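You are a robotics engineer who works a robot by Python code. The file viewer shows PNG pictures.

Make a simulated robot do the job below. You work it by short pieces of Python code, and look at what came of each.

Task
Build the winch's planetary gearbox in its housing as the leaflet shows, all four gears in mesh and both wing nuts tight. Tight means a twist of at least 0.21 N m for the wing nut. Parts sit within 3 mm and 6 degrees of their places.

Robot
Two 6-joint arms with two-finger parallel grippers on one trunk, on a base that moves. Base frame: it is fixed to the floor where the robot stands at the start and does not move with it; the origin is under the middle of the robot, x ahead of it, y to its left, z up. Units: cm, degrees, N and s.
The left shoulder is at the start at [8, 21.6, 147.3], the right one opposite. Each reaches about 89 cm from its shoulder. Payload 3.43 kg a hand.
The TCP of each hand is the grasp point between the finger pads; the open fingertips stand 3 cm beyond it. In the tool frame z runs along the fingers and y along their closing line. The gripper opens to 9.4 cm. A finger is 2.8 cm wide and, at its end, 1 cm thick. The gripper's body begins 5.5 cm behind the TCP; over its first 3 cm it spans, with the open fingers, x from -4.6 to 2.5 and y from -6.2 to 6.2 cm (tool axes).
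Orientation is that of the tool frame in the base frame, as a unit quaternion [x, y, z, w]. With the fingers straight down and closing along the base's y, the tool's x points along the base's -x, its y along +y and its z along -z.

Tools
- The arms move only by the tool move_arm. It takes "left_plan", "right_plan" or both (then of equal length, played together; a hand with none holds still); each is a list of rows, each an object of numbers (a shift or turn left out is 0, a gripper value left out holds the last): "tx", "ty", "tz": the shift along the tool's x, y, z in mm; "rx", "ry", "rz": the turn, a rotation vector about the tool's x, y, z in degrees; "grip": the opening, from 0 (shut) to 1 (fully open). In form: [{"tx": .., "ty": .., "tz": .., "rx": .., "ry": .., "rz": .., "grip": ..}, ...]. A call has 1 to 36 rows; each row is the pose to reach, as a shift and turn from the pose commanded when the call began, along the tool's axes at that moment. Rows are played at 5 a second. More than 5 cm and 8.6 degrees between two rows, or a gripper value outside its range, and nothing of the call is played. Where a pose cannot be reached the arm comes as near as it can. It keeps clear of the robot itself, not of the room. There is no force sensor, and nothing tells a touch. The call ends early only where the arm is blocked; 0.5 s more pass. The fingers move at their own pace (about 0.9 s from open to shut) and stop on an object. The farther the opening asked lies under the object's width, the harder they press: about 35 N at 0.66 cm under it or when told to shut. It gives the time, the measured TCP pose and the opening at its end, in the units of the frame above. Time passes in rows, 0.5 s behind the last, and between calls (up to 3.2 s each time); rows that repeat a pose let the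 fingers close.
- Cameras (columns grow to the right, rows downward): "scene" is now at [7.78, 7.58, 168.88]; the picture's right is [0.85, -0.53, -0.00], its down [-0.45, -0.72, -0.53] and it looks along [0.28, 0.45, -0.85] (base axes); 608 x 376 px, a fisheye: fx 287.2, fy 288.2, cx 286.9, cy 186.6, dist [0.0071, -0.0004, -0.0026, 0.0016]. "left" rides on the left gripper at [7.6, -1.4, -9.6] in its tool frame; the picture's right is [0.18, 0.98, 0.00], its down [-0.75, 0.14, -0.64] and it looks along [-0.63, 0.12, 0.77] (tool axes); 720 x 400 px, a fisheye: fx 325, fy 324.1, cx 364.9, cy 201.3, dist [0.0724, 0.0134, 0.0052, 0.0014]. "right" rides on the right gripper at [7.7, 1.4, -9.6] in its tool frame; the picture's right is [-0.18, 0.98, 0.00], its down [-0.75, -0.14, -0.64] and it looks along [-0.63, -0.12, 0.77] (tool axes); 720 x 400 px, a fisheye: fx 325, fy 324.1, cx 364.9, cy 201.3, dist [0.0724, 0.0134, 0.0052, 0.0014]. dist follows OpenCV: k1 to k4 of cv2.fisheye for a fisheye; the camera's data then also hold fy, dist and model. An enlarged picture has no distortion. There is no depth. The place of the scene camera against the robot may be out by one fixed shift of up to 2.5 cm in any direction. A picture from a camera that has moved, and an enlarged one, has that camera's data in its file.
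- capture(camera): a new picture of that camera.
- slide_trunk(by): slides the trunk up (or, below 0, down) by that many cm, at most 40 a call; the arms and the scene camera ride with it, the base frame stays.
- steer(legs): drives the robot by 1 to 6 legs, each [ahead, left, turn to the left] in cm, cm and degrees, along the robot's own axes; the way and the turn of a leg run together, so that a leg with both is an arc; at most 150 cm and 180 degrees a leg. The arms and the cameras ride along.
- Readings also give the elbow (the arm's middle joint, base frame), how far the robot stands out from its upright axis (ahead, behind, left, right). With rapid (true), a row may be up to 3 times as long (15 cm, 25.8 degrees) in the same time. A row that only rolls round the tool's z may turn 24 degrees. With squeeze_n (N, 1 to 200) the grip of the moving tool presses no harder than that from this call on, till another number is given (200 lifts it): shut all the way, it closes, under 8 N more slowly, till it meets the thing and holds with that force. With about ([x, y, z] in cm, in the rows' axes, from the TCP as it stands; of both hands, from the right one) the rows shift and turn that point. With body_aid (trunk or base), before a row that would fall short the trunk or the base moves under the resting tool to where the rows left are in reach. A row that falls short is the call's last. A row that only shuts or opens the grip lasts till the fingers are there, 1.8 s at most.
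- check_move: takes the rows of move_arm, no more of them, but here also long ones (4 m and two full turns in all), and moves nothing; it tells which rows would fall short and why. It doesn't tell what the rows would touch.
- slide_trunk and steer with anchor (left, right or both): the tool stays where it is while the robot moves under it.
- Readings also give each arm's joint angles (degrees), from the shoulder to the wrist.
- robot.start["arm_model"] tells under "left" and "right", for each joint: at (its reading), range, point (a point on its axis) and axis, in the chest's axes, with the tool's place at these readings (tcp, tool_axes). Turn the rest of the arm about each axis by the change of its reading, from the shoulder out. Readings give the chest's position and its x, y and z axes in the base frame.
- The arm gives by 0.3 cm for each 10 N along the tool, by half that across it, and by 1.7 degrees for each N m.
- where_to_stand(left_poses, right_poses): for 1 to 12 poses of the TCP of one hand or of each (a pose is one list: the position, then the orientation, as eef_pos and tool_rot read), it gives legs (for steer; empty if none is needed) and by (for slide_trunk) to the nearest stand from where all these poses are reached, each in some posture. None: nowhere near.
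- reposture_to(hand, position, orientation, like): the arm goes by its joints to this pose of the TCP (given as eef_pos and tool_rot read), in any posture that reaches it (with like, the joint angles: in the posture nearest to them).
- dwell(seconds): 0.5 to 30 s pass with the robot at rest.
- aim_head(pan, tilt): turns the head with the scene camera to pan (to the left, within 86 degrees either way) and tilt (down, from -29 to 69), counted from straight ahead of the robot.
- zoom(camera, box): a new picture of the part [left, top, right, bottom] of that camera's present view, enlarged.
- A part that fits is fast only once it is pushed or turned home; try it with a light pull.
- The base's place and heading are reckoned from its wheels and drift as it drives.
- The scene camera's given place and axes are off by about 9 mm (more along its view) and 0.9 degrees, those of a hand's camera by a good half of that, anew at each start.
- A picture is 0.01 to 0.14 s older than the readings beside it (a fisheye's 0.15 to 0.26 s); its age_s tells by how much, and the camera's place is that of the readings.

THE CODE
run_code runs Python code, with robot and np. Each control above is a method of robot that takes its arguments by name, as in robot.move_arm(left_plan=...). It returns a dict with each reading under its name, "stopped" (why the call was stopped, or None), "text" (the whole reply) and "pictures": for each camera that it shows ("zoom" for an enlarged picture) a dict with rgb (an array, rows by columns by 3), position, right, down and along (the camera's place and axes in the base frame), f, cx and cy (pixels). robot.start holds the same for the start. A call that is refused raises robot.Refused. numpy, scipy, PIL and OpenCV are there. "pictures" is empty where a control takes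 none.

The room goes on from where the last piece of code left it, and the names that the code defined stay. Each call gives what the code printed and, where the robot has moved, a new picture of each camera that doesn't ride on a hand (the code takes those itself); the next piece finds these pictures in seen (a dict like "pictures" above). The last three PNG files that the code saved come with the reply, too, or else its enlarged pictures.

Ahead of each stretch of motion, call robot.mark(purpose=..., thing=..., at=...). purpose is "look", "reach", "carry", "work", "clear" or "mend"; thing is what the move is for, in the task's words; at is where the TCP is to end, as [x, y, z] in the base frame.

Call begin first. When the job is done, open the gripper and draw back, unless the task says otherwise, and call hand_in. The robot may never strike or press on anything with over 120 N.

Request:
begin()

```text
The code runs in /workdir/runs/start0.
t: 0.0
left_eef_pos: [36.22, 43.32, 99.91]
left_tool_rot: [-0.001, 1.0, 0.0, 0.0]
left_grip_width: 9.4
left_joint angles: [37.6, 2.2, 0.0, 111.3, 0.0, -113.6, -37.6]
left_elbow: [11.95, 24.6, 111.26]
right_eef_pos: [49.61, 6.79, 99.93]
right_tool_rot: [-0.001, 1.0, 0.0, 0.0]
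right_grip_width: 9.42
right_joint angles: [-34.3, 25.0, 0.0, 79.8, 0.0, -104.8, 34.3]
right_elbow: [23.32, -10.75, 115.66]
trunk travel left (down, up): [-80.4, 3.6]
robot x, y, heading: [0.17, -0.07, 0.2]
stands out: [54.9, 33.2, 49.5, 31.3]
chest position: [-0.01, 0.08, 147.28]
chest axes: [[1.0, 0.0, -0.0002], [0.0, 1.0, -0.0001], [0.0002, 0.0001, 1.0]]
head pan, tilt: [57.9, 57.8]
at 0 s; pictures: scene
```

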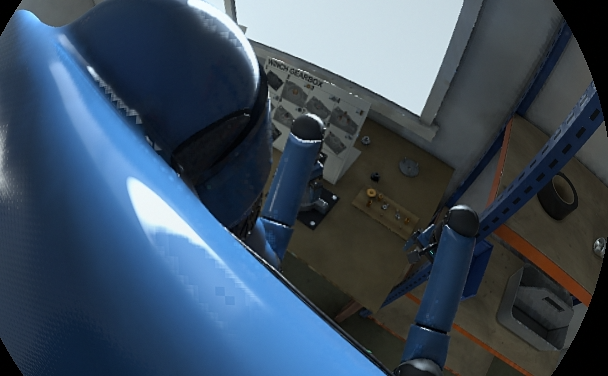

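```python
import json
print({k:v for k,v in robot.start.items() if k not in ('pictures',)})
from PIL import Image
def save(p,n,s=1):
    im=Image.fromarray(p['rgb'])
    if s!=1: im=im.resize((int(im.width*s),int(im.height*s)),Image.LANCZOS)
    im.save(n)
l=robot.capture(camera='left'); r=robot.capture(camera='right')
print(l['pictures'].keys())
save(l['pictures']['left'],'l.png',2);save(r['pictures']['right'],'r.png',2)
z=robot.zoom(camera='scene',box=[255,45,385,185])
save(z['pictures']['zoom'],'z.png')
print({k:v for k,v in z['pictures']['zoom'].items() if k!='rgb'},z['pictures']['zoom']['rgb'].shape)
print({k:v for k,v in l['pictures']['left'].items() if k!='rgb'})
```

```text
{'stopped': None, 'text': 't: 0.0\nleft_eef_pos: [36.22, 43.32, 99.91]\nleft_tool_rot: [-0.001, 1.0, 0.0, 0.0]\nleft_grip_width: 9.4\nleft_joint angles: [37.6, 2.2, 0.0, 111.3, 0.0, -113.6, -37.6]\nleft_elbow: [11.95, 24.6, 111.26]\nright_eef_pos: [49.61, 6.79, 99.93]\nright_tool_rot: [-0.001, 1.0, 0.0, 0.0]\nright_grip_width: 9.42\nright_joint angles: [-34.3, 25.0, 0.0, 79.8, 0.0, -104.8, 34.3]\nright_elbow: [23.32, -10.75, 115.66]\ntrunk travel left (down, up): [-80.4, 3.6]\nrobot x, y, heading: [0.17, -0.07, 0.2]\nstands out: [54.9, 33.2, 49.5, 31.3]\nchest position: [-0.01, 0.08, 147.28]\nchest axes: [[1.0, 0.0, -0.0002], [0.0, 1.0, -0.0001], [0.0002, 0.0001, 1.0]]\nhead pan, tilt: [57.9, 57.8]', 't': 0.0, 'left_eef_pos': [36.22, 43.32, 99.91], 'left_tool_rot': [-0.001, 1.0, 0.0, 0.0], 'left_grip_width': 9.4, 'left_joint angles': [37.6, 2.2, 0.0, 111.3, 0.0, -113.6, -37.6], 'left_elbow': [11.95, 24.6, 111.26], 'right_eef_pos': [49.61, 6.79, 99.93], 'right_tool_rot': [-0.001, 1.0, 0.0, 0.0], 'right_grip_width': 9.42, 'right_joint angles': [-34.3, 25.0, 0.0, 79.8, 0.0, -104.8, 34.3], 'right_elbow':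 [23.32, -10.75, 115.66], 'trunk travel left (down, up)': [-80.4, 3.6], 'robot x, y, heading': [0.17, -0.07, 0.2], 'stands out': [54.9, 33.2, 49.5, 31.3], 'chest position': [-0.01, 0.08, 147.28], 'chest axes': [[1.0, 0.0, -0.0002], [0.0, 1.0, -0.0001], [0.0002, 0.0001, 1.0]], 'head pan, tilt': [57.9, 57.8], 'arm_model': {'left': {'at': [37.55, 2.24, 0.0, 111.32, 0.0, -113.56, -37.55], 'range': [[-107.0, 107.0], [-66.0, 124.0], [0.0, 0.0], [2.0, 147.0], [-164.0, 164.0], [-115.0, 115.0], [-172.0, 172.0]], 'point': [[7.97, 21.55, 10.21], [7.97, 21.55, 0.02], [8.31, 21.81, -10.84], [12.03, 24.67, -36.05], [20.59, 31.25, -35.37], [36.28, 43.31, -26.74], [36.28, 43.31, -33.74]], 'axis': [[-0.0002, -0.0001, 1.0], [0.6095, -0.7928, 0.0], [0.0, 0.0, 0.0], [0.6095, -0.7928, 0.0], [-0.7266, -0.5586, -0.3999], [0.6095, -0.7928, 0.0], [-0.0002, -0.0002, 1.0]], 'slides': [False, False, False, False, False, False, False], 'tcp': [36.29, 43.31, -47.24], 'tool_axes': [[-1.0, 0.0, -0.0002], [0.0, 1.0, 0.0002], [0.0002, 0.0002, -1.0]]}, 'right': {'at': [-34.31, 24.98, 0.0, 79.79, 0.0, -104.77, 34.31], 'range': [[-107.0, 107.0], [-66.0, 124.0], [0.0, 0.0], [2.0, 147.0], [-164.0, 164.0], [-115.0, 115.0], [-172.0, 172.0]], 'point': [[7.97, -21.58, 10.21], [7.97, -21.58, 0.02], [11.77, -18.99, -9.83], [23.39, -11.06, -31.27], [32.29, -4.99, -32.25], [49.53, 6.78, -26.74], [49.53, 6.78, -33.74]], 'axis': [[0.0002, 0.0001, -1.0], [0.5636, -0.826, 0.0], [0.0, 0.0, 0.0], [0.5636, -0.826, 0.0], [0.7987, 0.545, 0.2551], [0.5636, -0.826, 0.0001], [0.0002, 0.0, -1.0]], 'slides': [False, False, False, False, False, False, False], 'tcp': [49.54, 6.78, -47.24], 'tool_axes': [[-1.0, 0.0, -0.0002], [0.0, 1.0, 0.0], [0.0002, 0.0, -1.0]]}}}
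dict_keys(['left'])
{'position': array([  7.78,   7.58, 168.88]), 'right': array([ 8.469e-01, -5.317e-01, -1.000e-04]), 'down': array([-0.45  , -0.7167, -0.5328]), 'along': array([ 0.2832,  0.4512, -0.8463]), 'f': 1099.9, 'cx': 157.1, 'cy': 613.8, 'age_s': 0.17} (608, 608, 3)
{'position': array([ 28.62,  42.06, 109.79]), 'right': array([-1.846e-01,  9.828e-01, -3.000e-04]), 'down': array([0.7541, 0.1418, 0.6412]), 'along': array([ 0.6303,  0.1182, -0.7673]), 'f': 325.0, 'cx': 364.9, 'cy': 201.3, 'fy': 324.1, 'dist': array([0.0724, 0.0134, 0.0052, 0.0014]), 'model': 'fisheye', 'age_s': 0.256}
at 0 s; pictures: l.png, r.png, z.png
```

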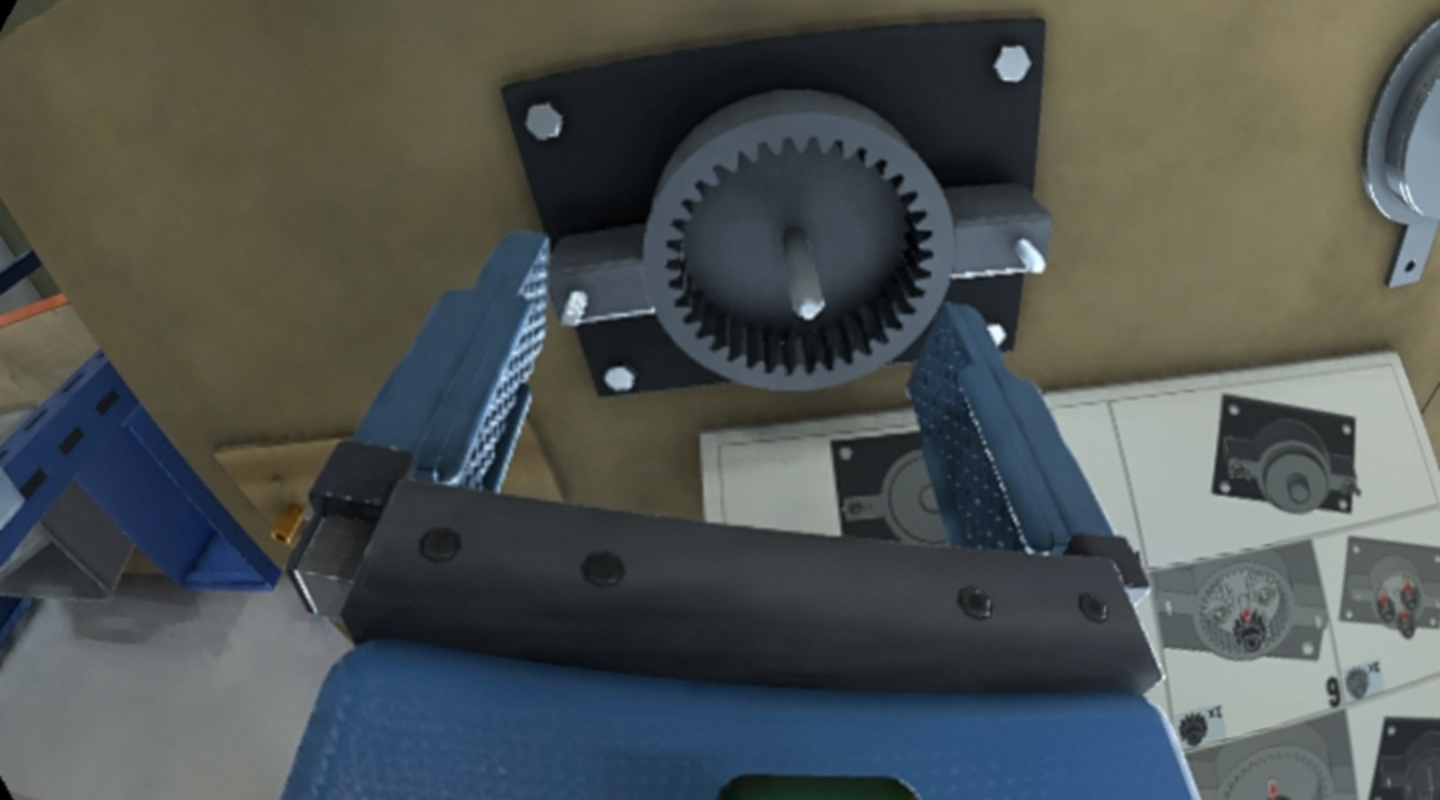

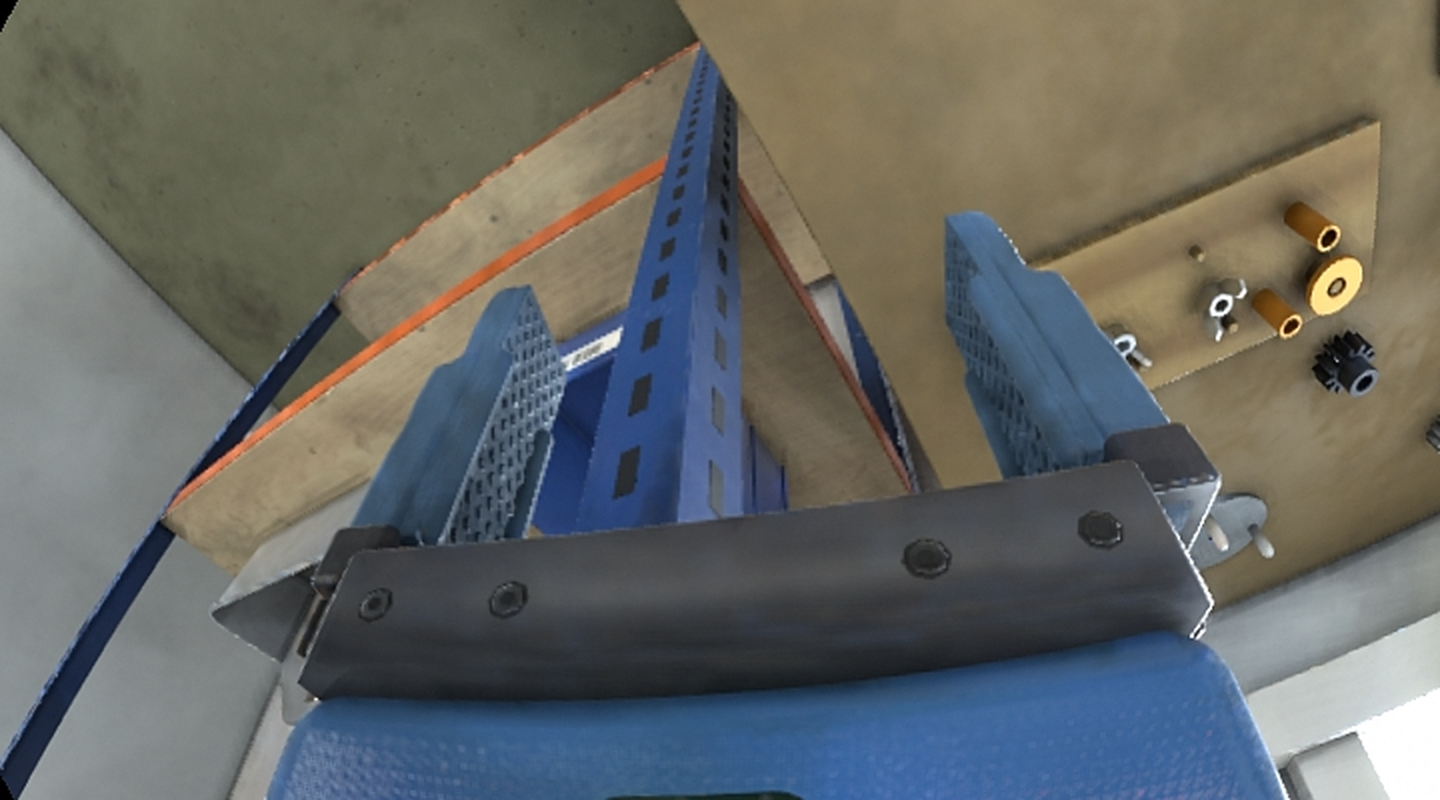

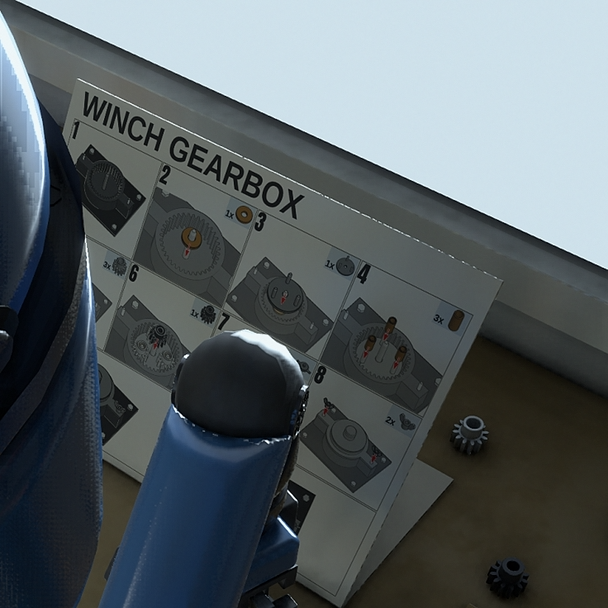

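```python
def zoom(cam,box,n,s=1):
    z=robot.zoom(camera=cam,box=box)['pictures']['zoom']; save(z,n,s); return z
z1=zoom('scene',[265,65,325,125],'z1.png',1.6)
z2=zoom('scene',[305,85,370,150],'z2.png',1.6)
z3=zoom('scene',[340,125,440,245],'z3.png',1.6)
```

```text
at 0 s; pictures: z1.png, z2.png, z3.png
```

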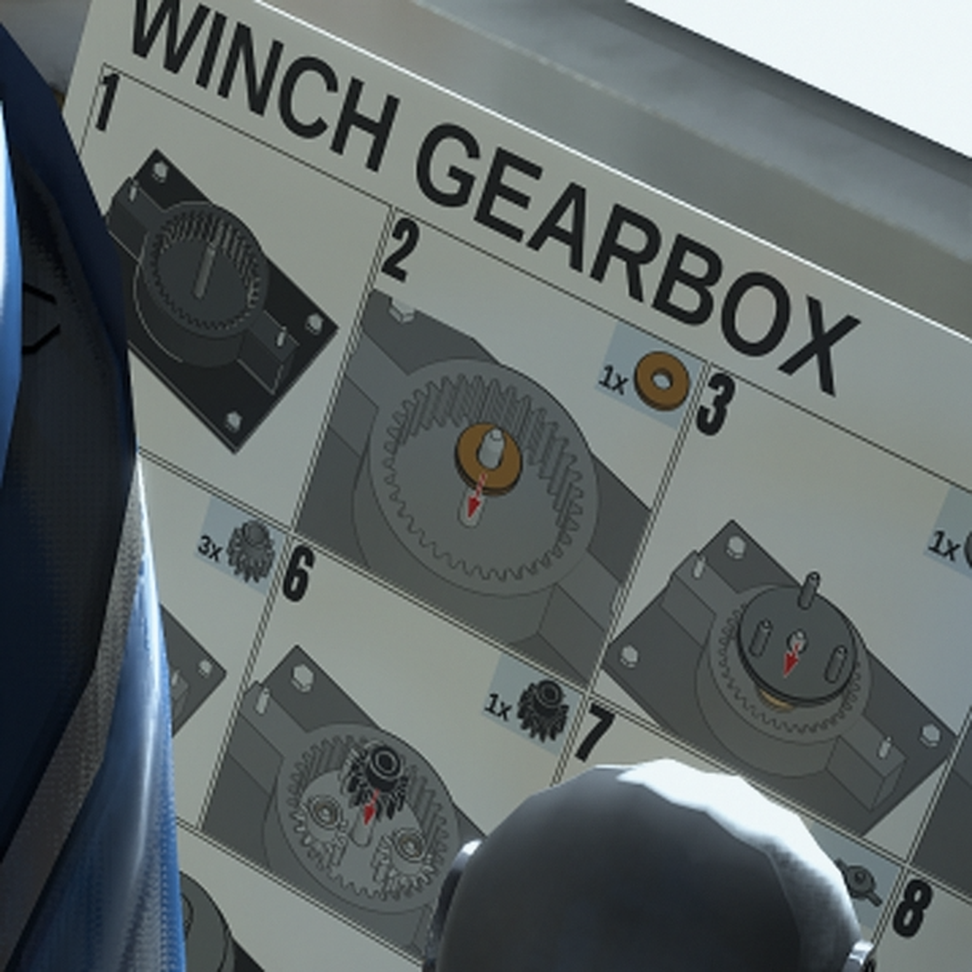

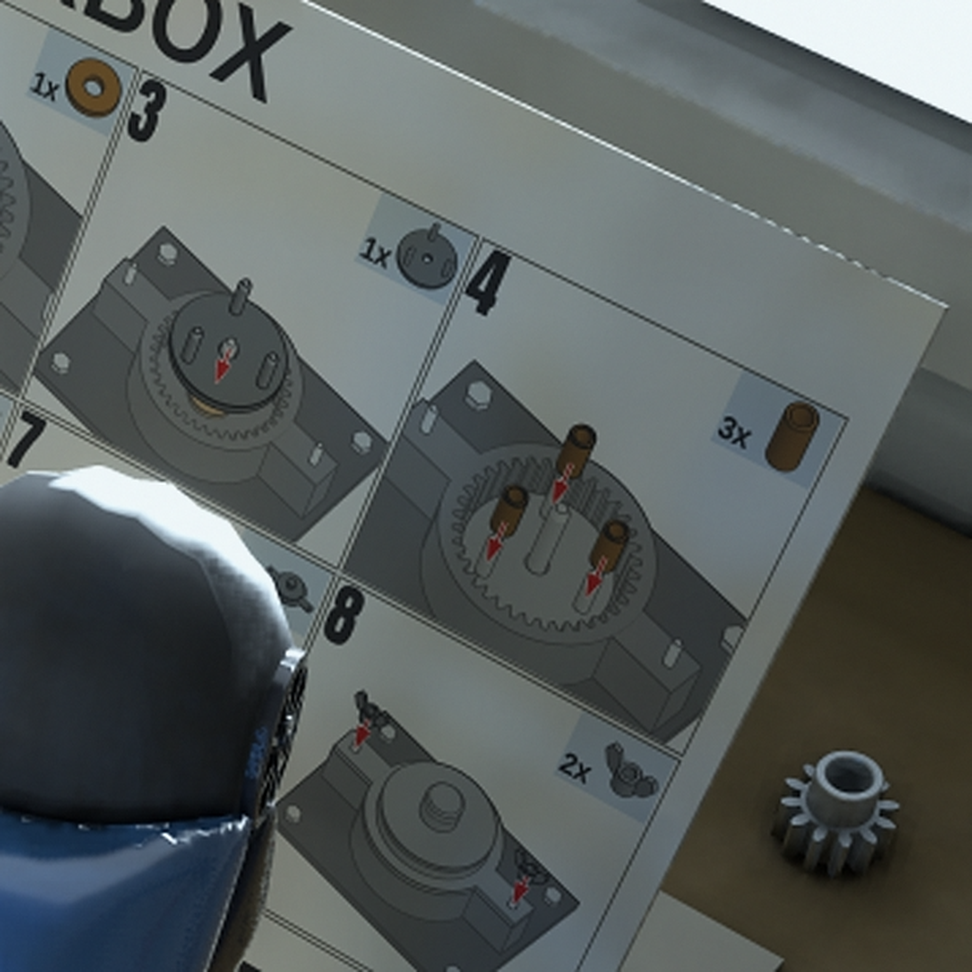

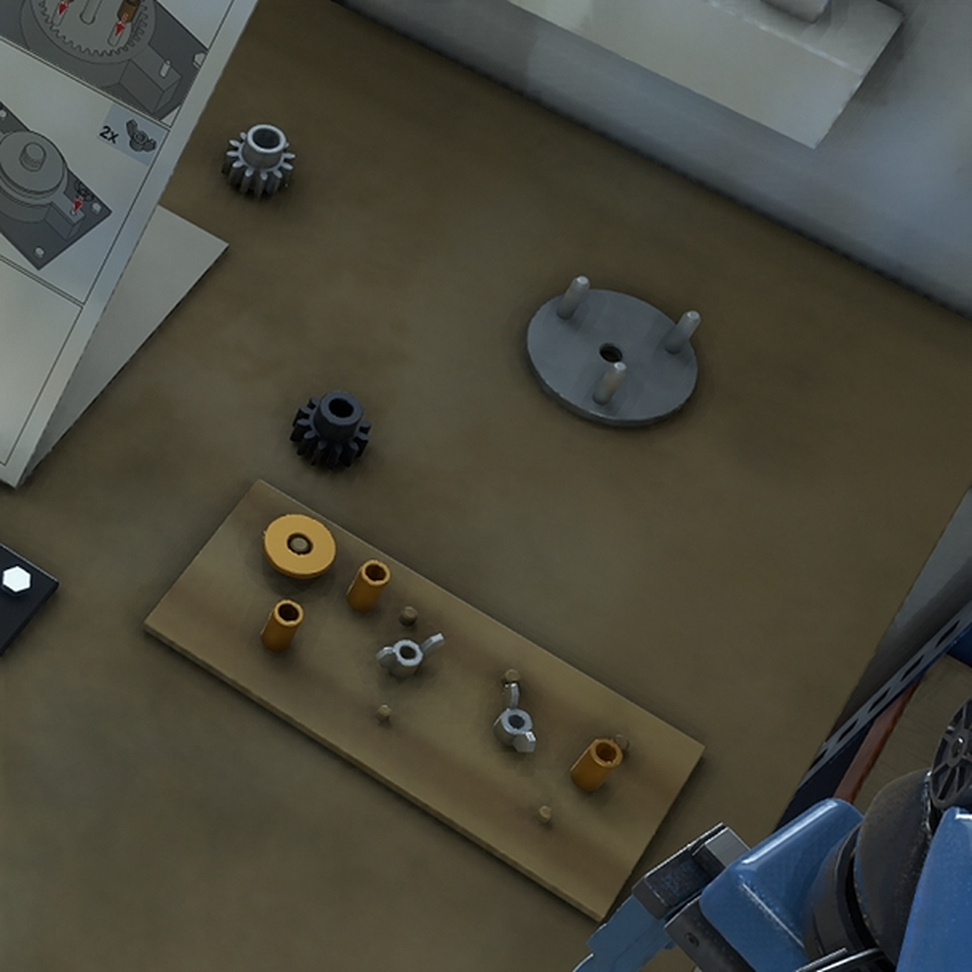

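```python
import cv2
from scipy.spatial.transform import Rotation as R
def ray(p,u,v):
    x=(u-p['cx'])/p['f']; y=(v-p['cy'])/p.get('fy',p['f'])
    if p.get('model')=='fisheye':
        k=p['dist']; rd=np.hypot(x,y); th=rd
        for _ in range(20):
            f=th*(1+k[0]*th**2+k[1]*th**4+k[2]*th**6+k[3]*th**8)-rd
            df=1+3*k[0]*th**2+5*k[1]*th**4+7*k[2]*th**6+9*k[3]*th**8
            th-=f/df
        d=np.array([np.sin(th)*x/max(rd,1e-9),np.sin(th)*y/max(rd,1e-9),np.cos(th)])
    else: d=np.array([x,y,1.])
    w=d[0]*p['right']+d[1]*p['down']+d[2]*p['along']
    return w/np.linalg.norm(w)
def onz(p,u,v,z):
    d=ray(p,u,v); return p['position']+d*(z-p['position'][2])/d[2]
def proj(p,X):
    X=np.asarray(X,float); d=X-p['position']
    x=d@p['right']; y=d@p['down']; z=d@p['along']
    if p.get('model')=='fisheye':
        k=p['dist']; r=np.hypot(x,y); th=np.arctan2(r,z)
        td=th*(1+k[0]*th**2+k[1]*th**4+k[2]*th**6+k[3]*th**8)
        s=td/np.maximum(r,1e-9)
        return np.stack([p['cx']+p['f']*x*s,p['cy']+p['fy']*y*s],-1)
    return np.stack([p['cx']+p['f']*x/z,p['cy']+p.get('fy',p['f'])*y/z],-1)
def tri(obs):
    A=np.zeros((3,3));b=np.zeros(3)
    for p,u,v in obs:
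        d=ray(p,u,v); M=np.eye(3)-np.outer(d,d); A+=M; b+=M@p['position']
    X=np.linalg.solve(A,b)
    return X,[round(float(np.linalg.norm(np.cross(X-p['position'],ray(p,u,v)))),2) for p,u,v in obs]
np.set_printoptions(precision=2,suppress=True,linewidth=150)
L0=l['pictures']['left'];R0=r['pictures']['right'];S0=robot.start['pictures']['scene']
zl1=zoom('left',[310,30,490,210],'z1.png',1.5)
zl2=zoom('left',[520,170,720,400],'z2.png',1.5)
zl3=zoom('left',[600,0,720,160],'z3.png',1.5)
print(zl1['rgb'].shape)
```

```text
(720, 720, 3)
at 0 s; pictures: z1.png, z2.png, z3.png
```

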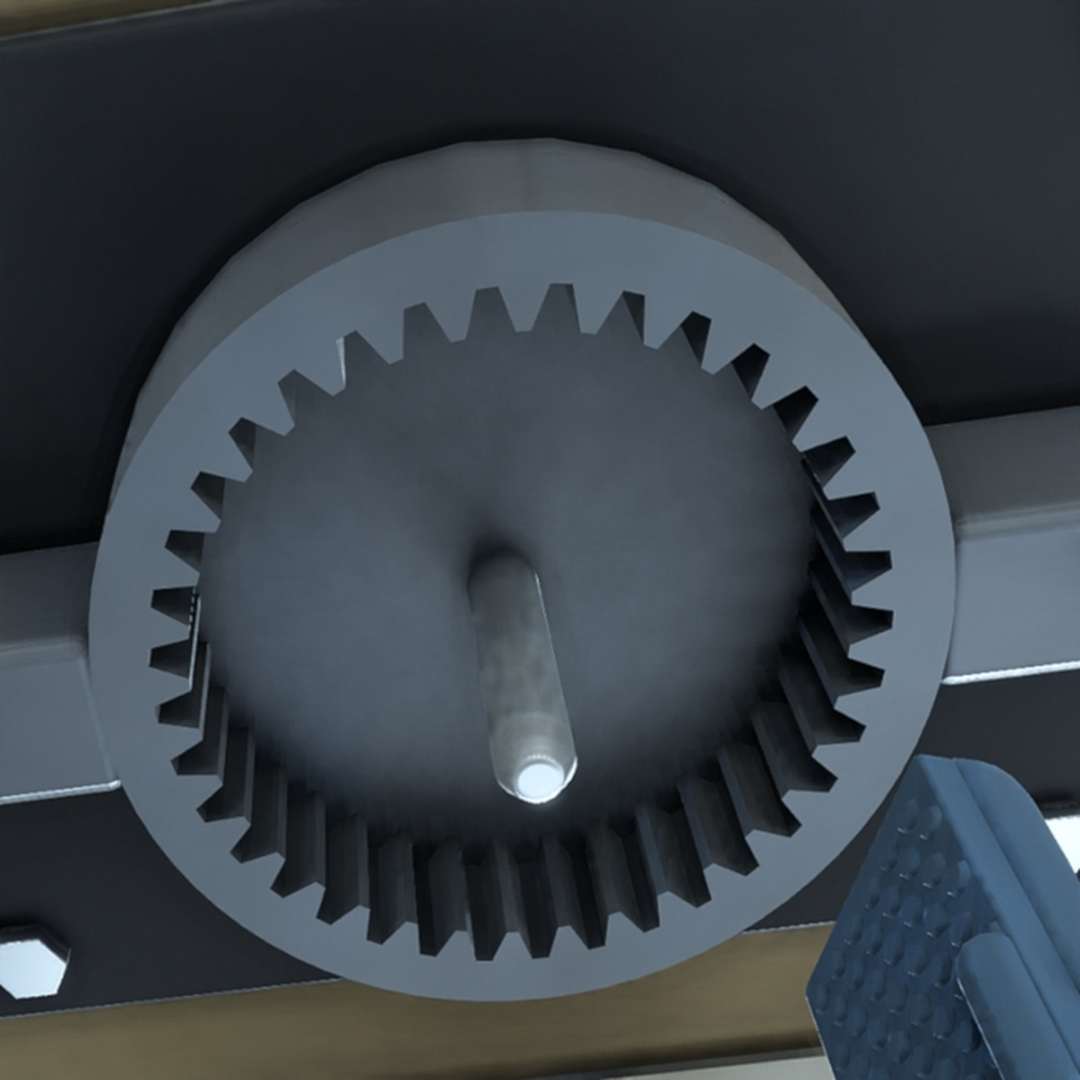

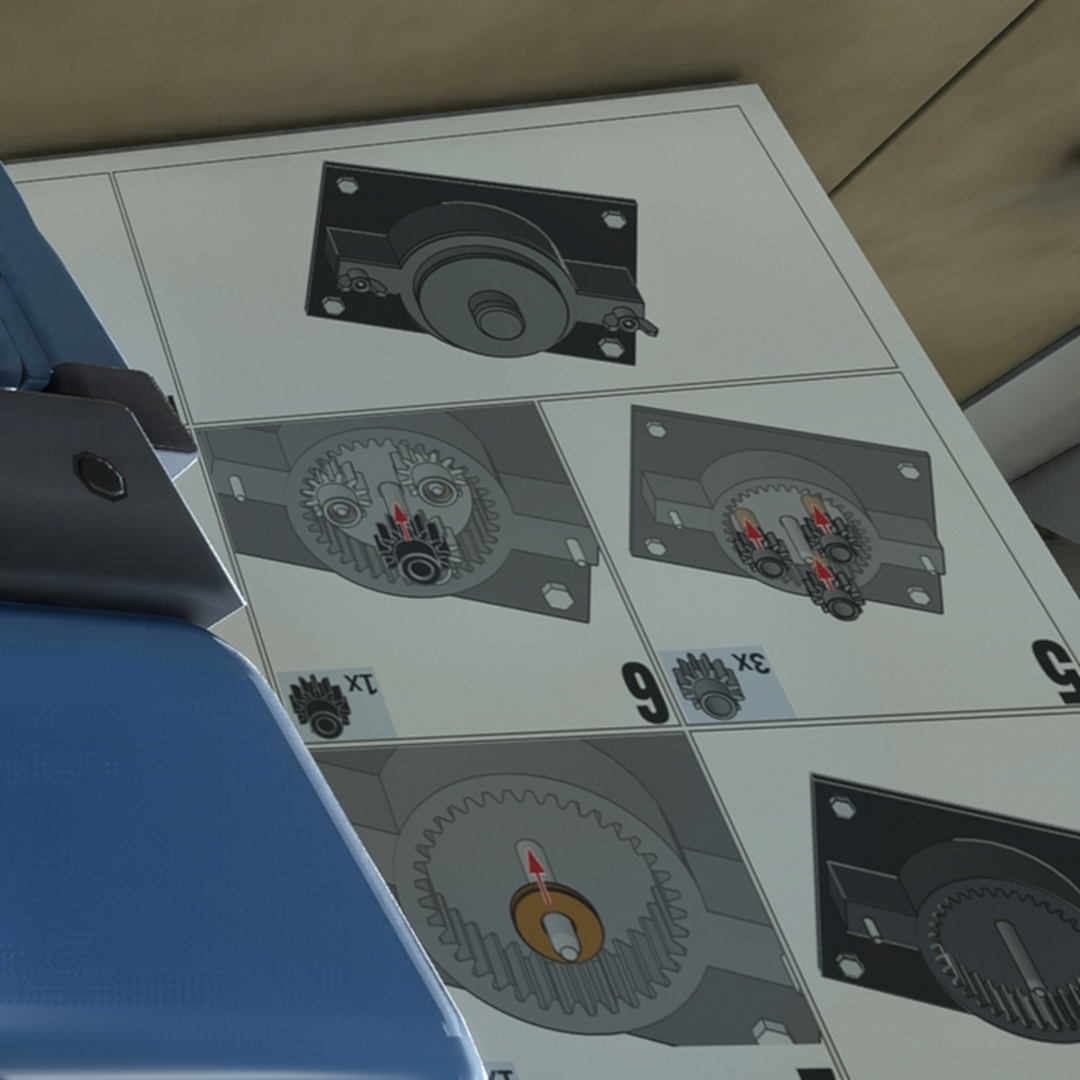

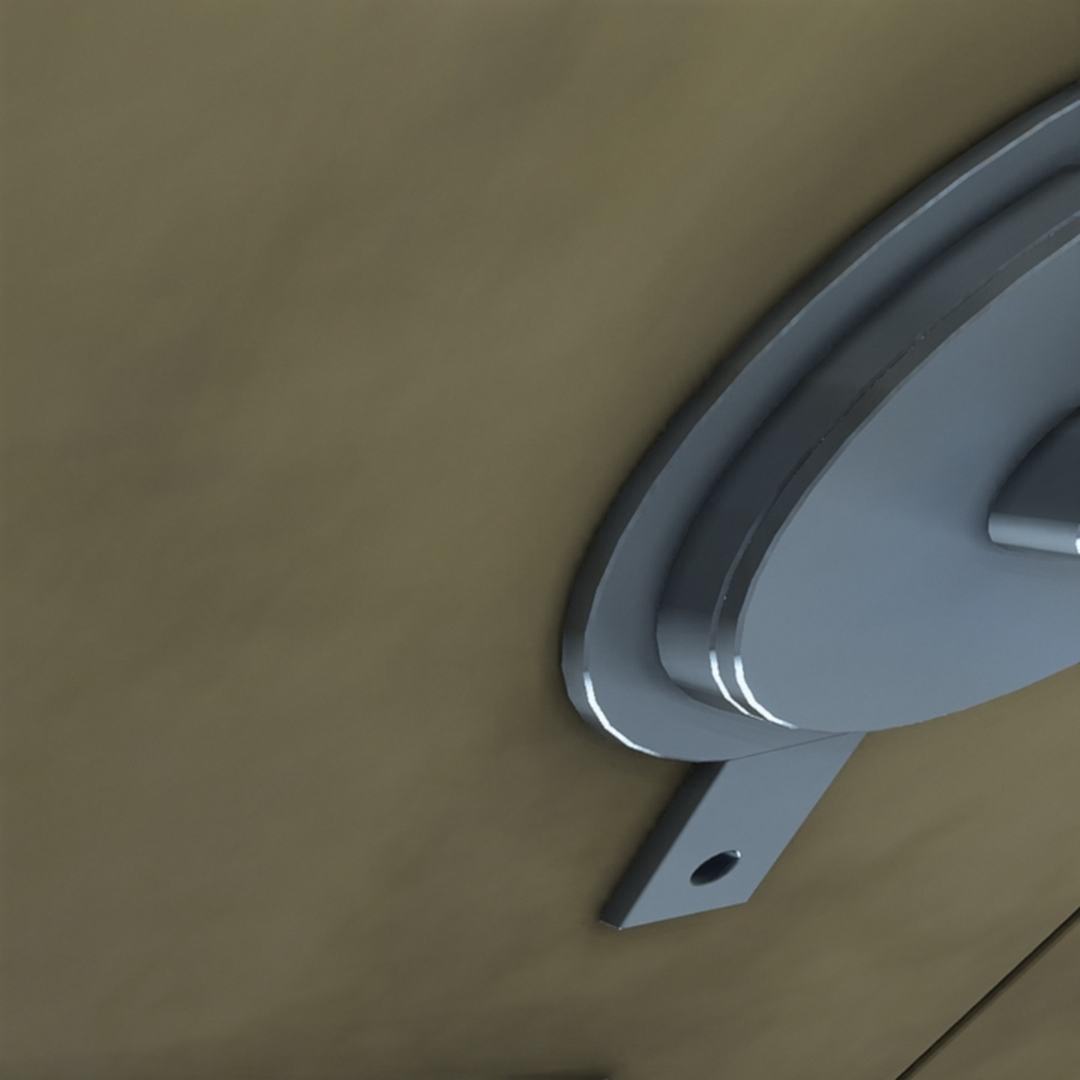

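```python
zr=zoom('right',[540,50,720,230],'z1.png',1.5)
for n,a,b in [('washer',(300,543),(1337,286)),('sun',(340,407),(1362,381)),('b1',(287,611),(1329,236)),('b2',(375,573),(1290,325)),('nut1',(407,653),(1221,304)),('nut2',(516,722),(1126,344)),('board',(145,626),(1379,122))]:
    print(n,tri([(z3,a[0]/1.6,a[1]/1.6),(R0,b[0]/2,b[1]/2)]))
save(S0,'s.png',2.5)
zs=zoom('scene',[290,175,350,235],'z2.png',1.5)
```

```text
washer (array([57.12, 33.13, 89.12]), [0.03, 0.03])
sun (array([63.39, 37.7 , 89.31]), [0.13, 0.13])
b1 (array([53.88, 30.54, 89.98]), [0.03, 0.03])
b2 (array([58.17, 29.89, 90.17]), [0.07, 0.07])
nut1 (array([57.16, 26.39, 89.34]), [0.05, 0.05])
nut2 (array([57.95, 21.34, 90.36]), [0.22, 0.22])
board (array([49.76, 34.13, 87.5 ]), [0.29, 0.29])
at 0 s; pictures: z1.png, s.png, z2.png
```

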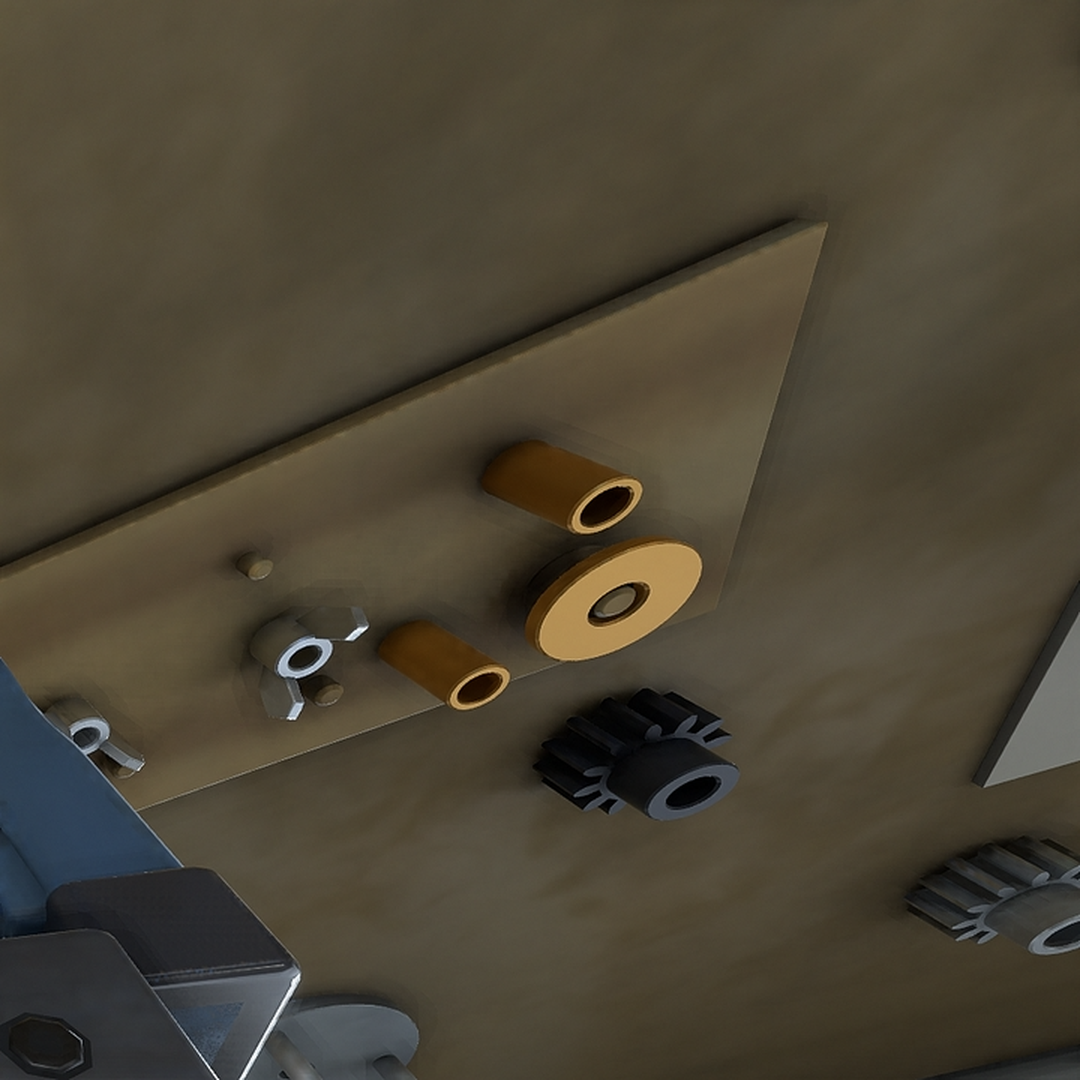

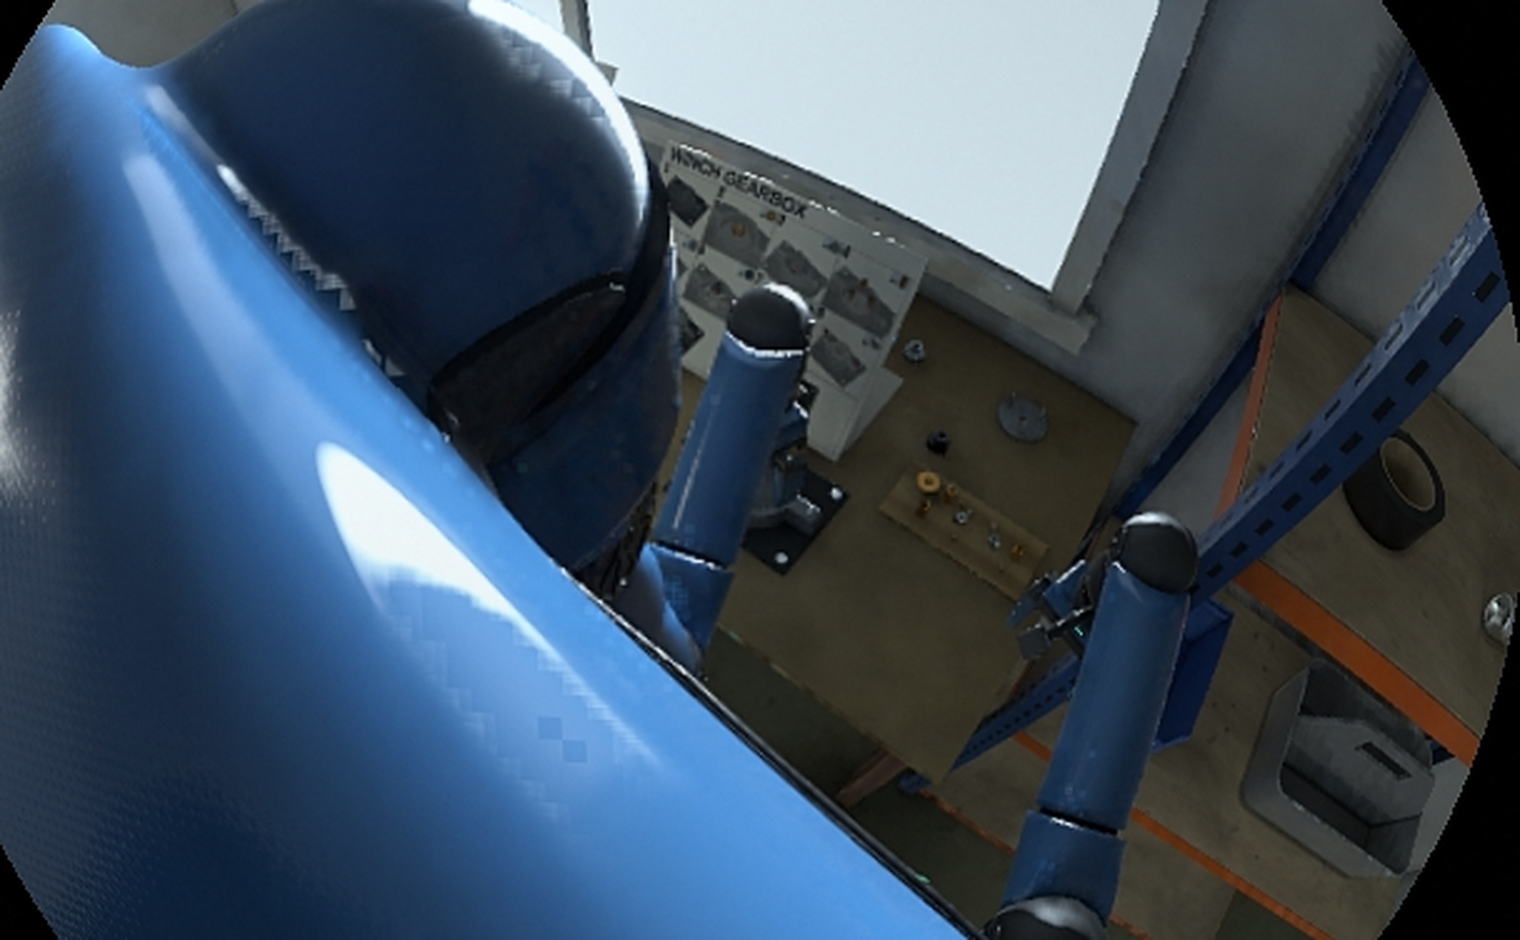

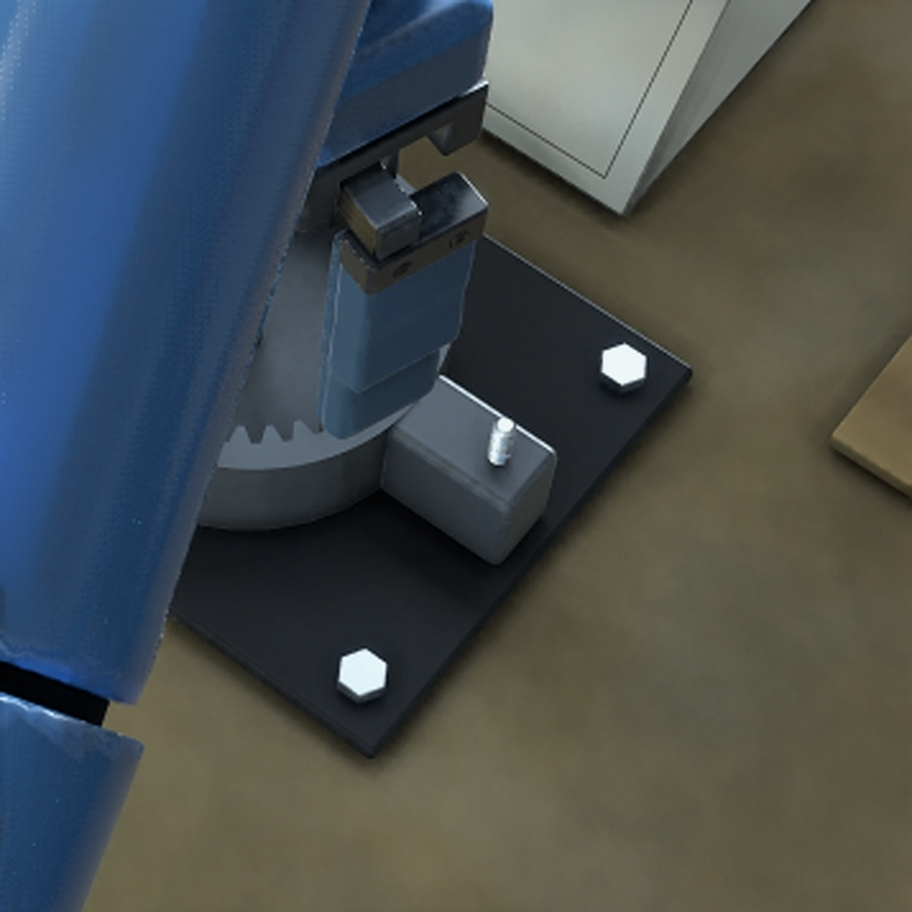

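```python
def ortho(p,cx,cy,z,hw,n=900,grid=5):
    # view from above: up = +x, left = +y
    s=2*hw/n
    jj,ii=np.meshgrid(np.arange(n),np.arange(n))
    X=np.stack([cx+hw-(ii+.5)*s,cy+hw-(jj+.5)*s,np.full((n,n),float(z))],-1)
    uv=proj(p,X).astype(np.float32)
    im=cv2.remap(p['rgb'],uv[...,0],uv[...,1],cv2.INTER_CUBIC)
    im[((X-p['position'])@p['along'])<0]=0
    im=np.ascontiguousarray(im)
    if grid:
        ov=im.copy()
        for g in np.arange(np.ceil((cx-hw)/grid)*grid,cx+hw,grid):
            i=int(round((cx+hw-g)/s-.5)); cv2.line(ov,(0,i),(n,i),(0,255,0),1); cv2.putText(im,'%g'%round(g,2),(2,i-2),0,.45,(255,255,0),1)
        for g in np.arange(np.ceil((cy-hw)/grid)*grid,cy+hw,grid):
            j=int(round((cy+hw-g)/s-.5)); cv2.line(ov,(j,0),(j,n),(0,255,0),1); cv2.putText(im,'%g'%round(g,2),(j+2,12),0,.45,(255,255,0),1)
        im=cv2.addWeighted(im,.8,ov,.2,0)
    return im
def sv(im,n): Image.fromarray(im).save(n)
def gam(im,g=.6): return (255*(im/255.)**g).astype(np.uint8)
sv(gam(ortho(S0,50,45,86.7,50,1000,10)),'o1.png')
sv(gam(ortho(L0,50,45,86.7,50,1000,10)),'o2.png')
sv(gam(ortho(R0,50,45,86.7,50,1000,10)),'o3.png')
for n,a,b in [('bolt1',(623,367),(619,378)),('bolt2',(362,673),(544,121)),('stud',(505,426),(571,317))]:
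    print(n,tri([(zs,a[0]/1.5,a[1]/1.5),(L0,b[0]/2,b[1]/2)]))
```

```text
bolt1 (array([47.43, 40.08, 85.5 ]), [0.56, 0.56])
bolt2 (array([36.04, 36.2 , 84.59]), [0.46, 0.46])
stud (array([41.61, 38.51, 89.76]), [0.44, 0.44])
at 0 s; pictures: o1.png, o2.png, o3.png
```

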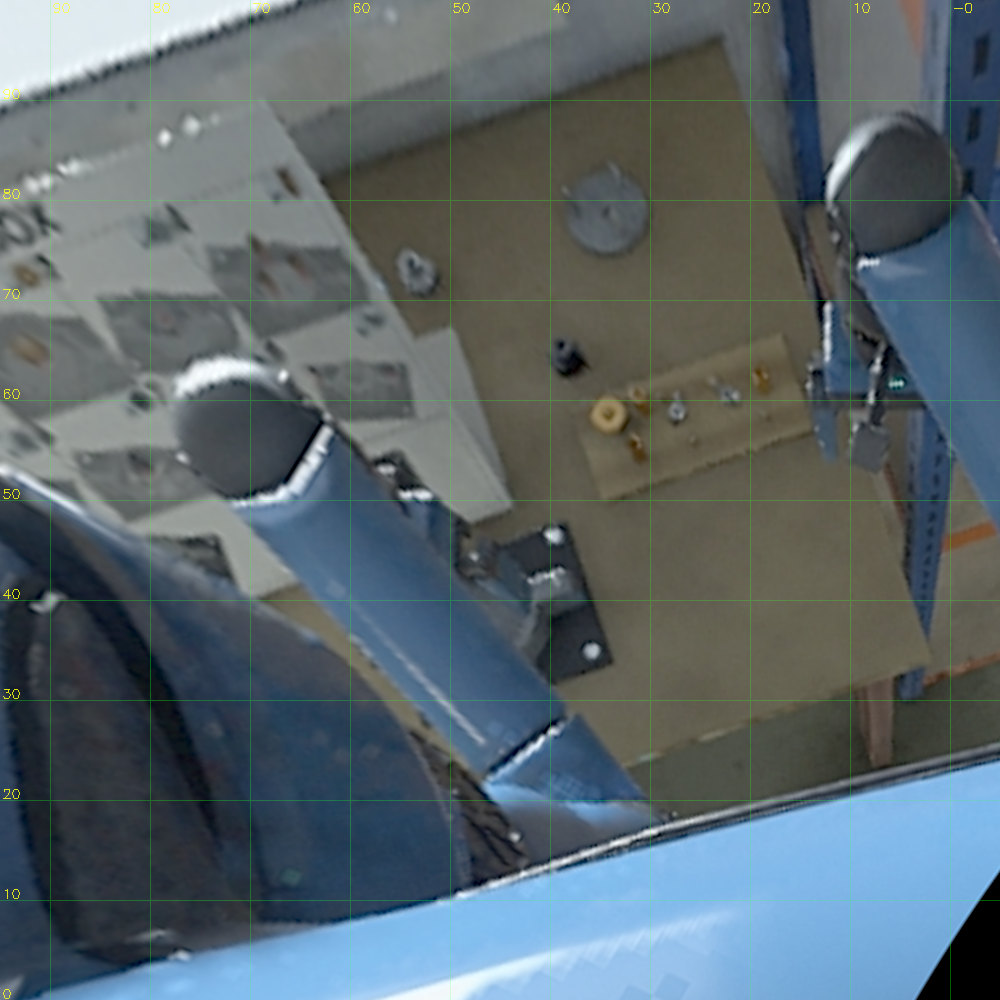

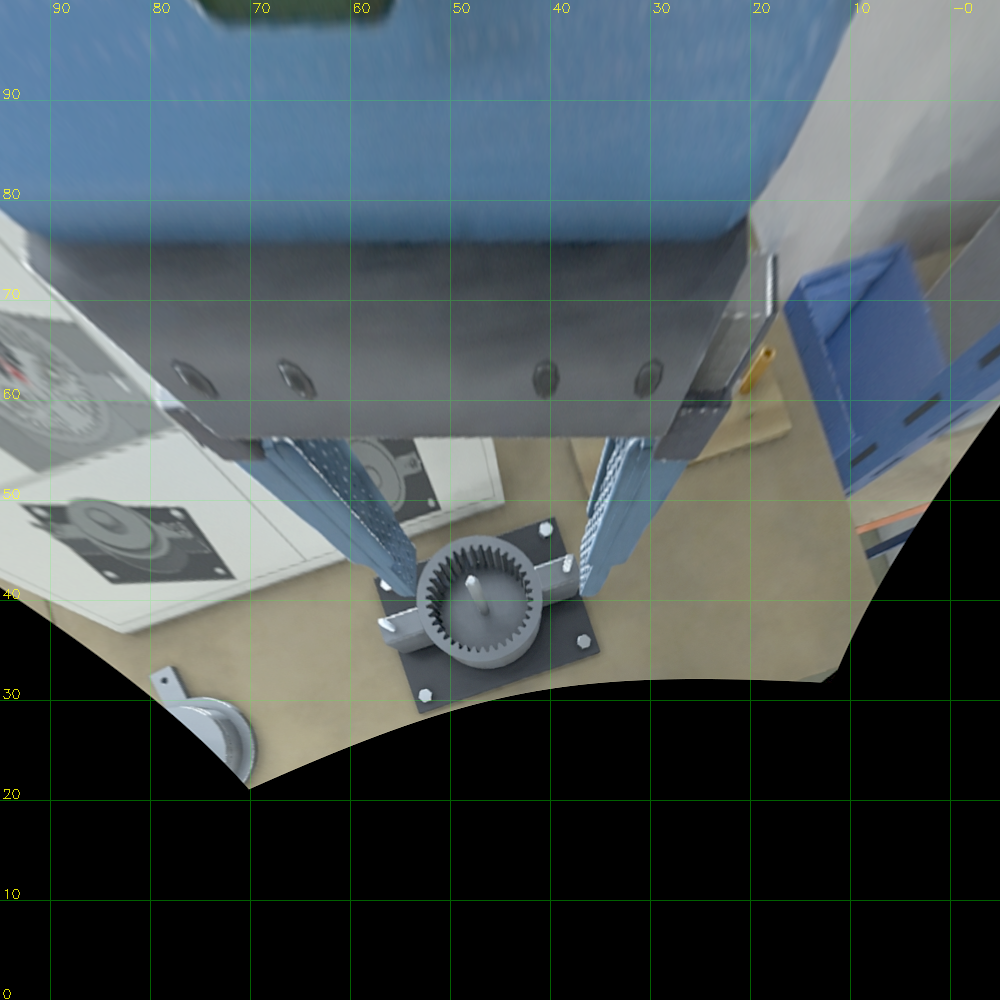

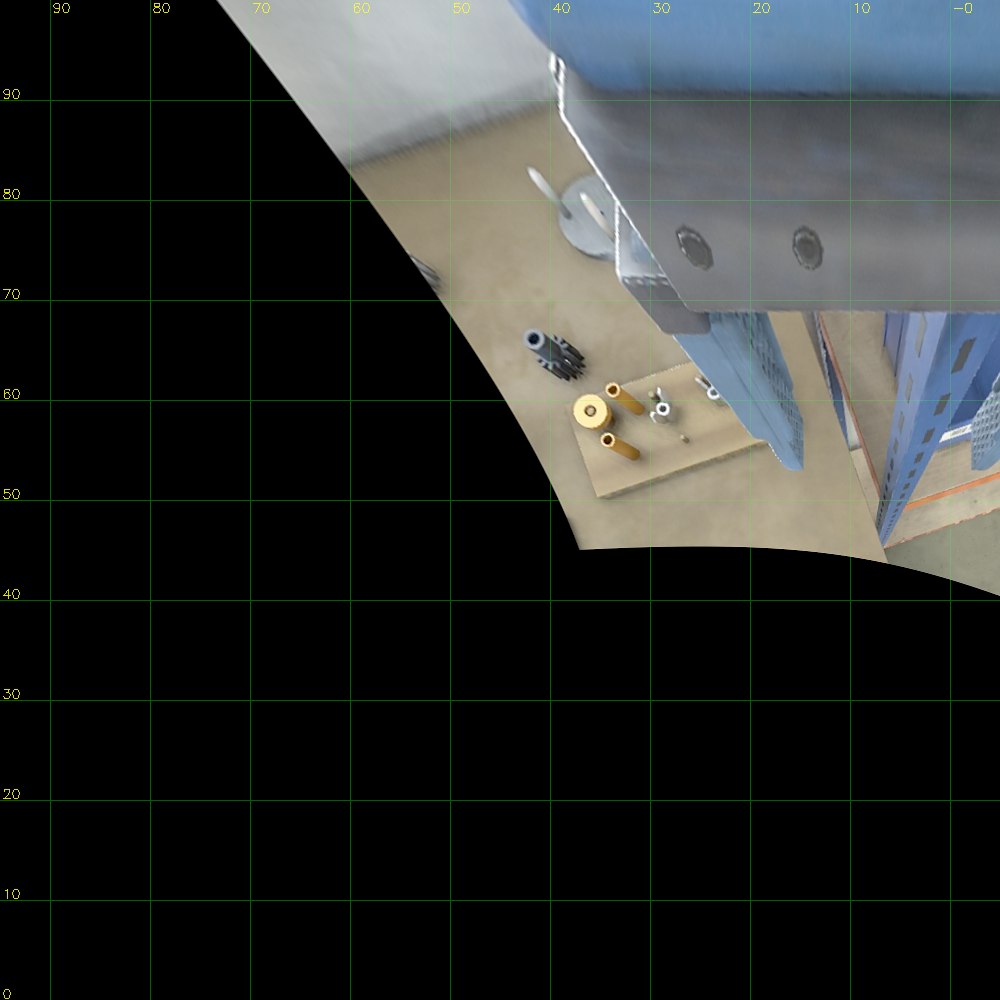

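```python
robot.mark(purpose='look',thing='bench and parts',at=[36.2,43.3,99.9])
o=robot.aim_head(pan=8,tilt=57)
print(o['text'])
S1=robot.capture(camera='scene')['pictures']['scene']
print(S1['position'])
Image.fromarray(gam(S1['rgb'])).resize((1520,940),Image.LANCZOS).save('s.png')
sv(gam(ortho(S1,40,45,86.7,60,1000,10)),'o1.png')
```

```text
t: 1.6
left_eef_pos: [36.22, 43.32, 99.91]
left_tool_rot: [-0.001, 1.0, 0.0, 0.0]
left_grip_width: 9.4
left_joint angles: [37.6, 2.2, 0.0, 111.3, 0.0, -113.6, -37.6]
left_elbow: [11.95, 24.6, 111.26]
right_eef_pos: [49.61, 6.79, 99.93]
right_tool_rot: [-0.001, 1.0, 0.0, 0.0]
right_grip_width: 9.42
right_joint angles: [-34.3, 25.0, 0.0, 79.8, 0.0, -104.8, 34.3]
right_elbow: [23.32, -10.75, 115.66]
trunk travel left (down, up): [-80.4, 3.6]
robot x, y, heading: [0.17, -0.07, 0.2]
stands out: [54.9, 33.2, 49.5, 31.3]
chest position: [-0.01, 0.08, 147.28]
chest axes: [[1.0, 0.0, -0.0002], [0.0, 1.0, -0.0001], [0.0002, 0.0001, 1.0]]
head pan, tilt: [8.1, 56.9]
[ 12.01   1.3  169.01]
at 2 s; pictures: scene, s.png, o1.png
```

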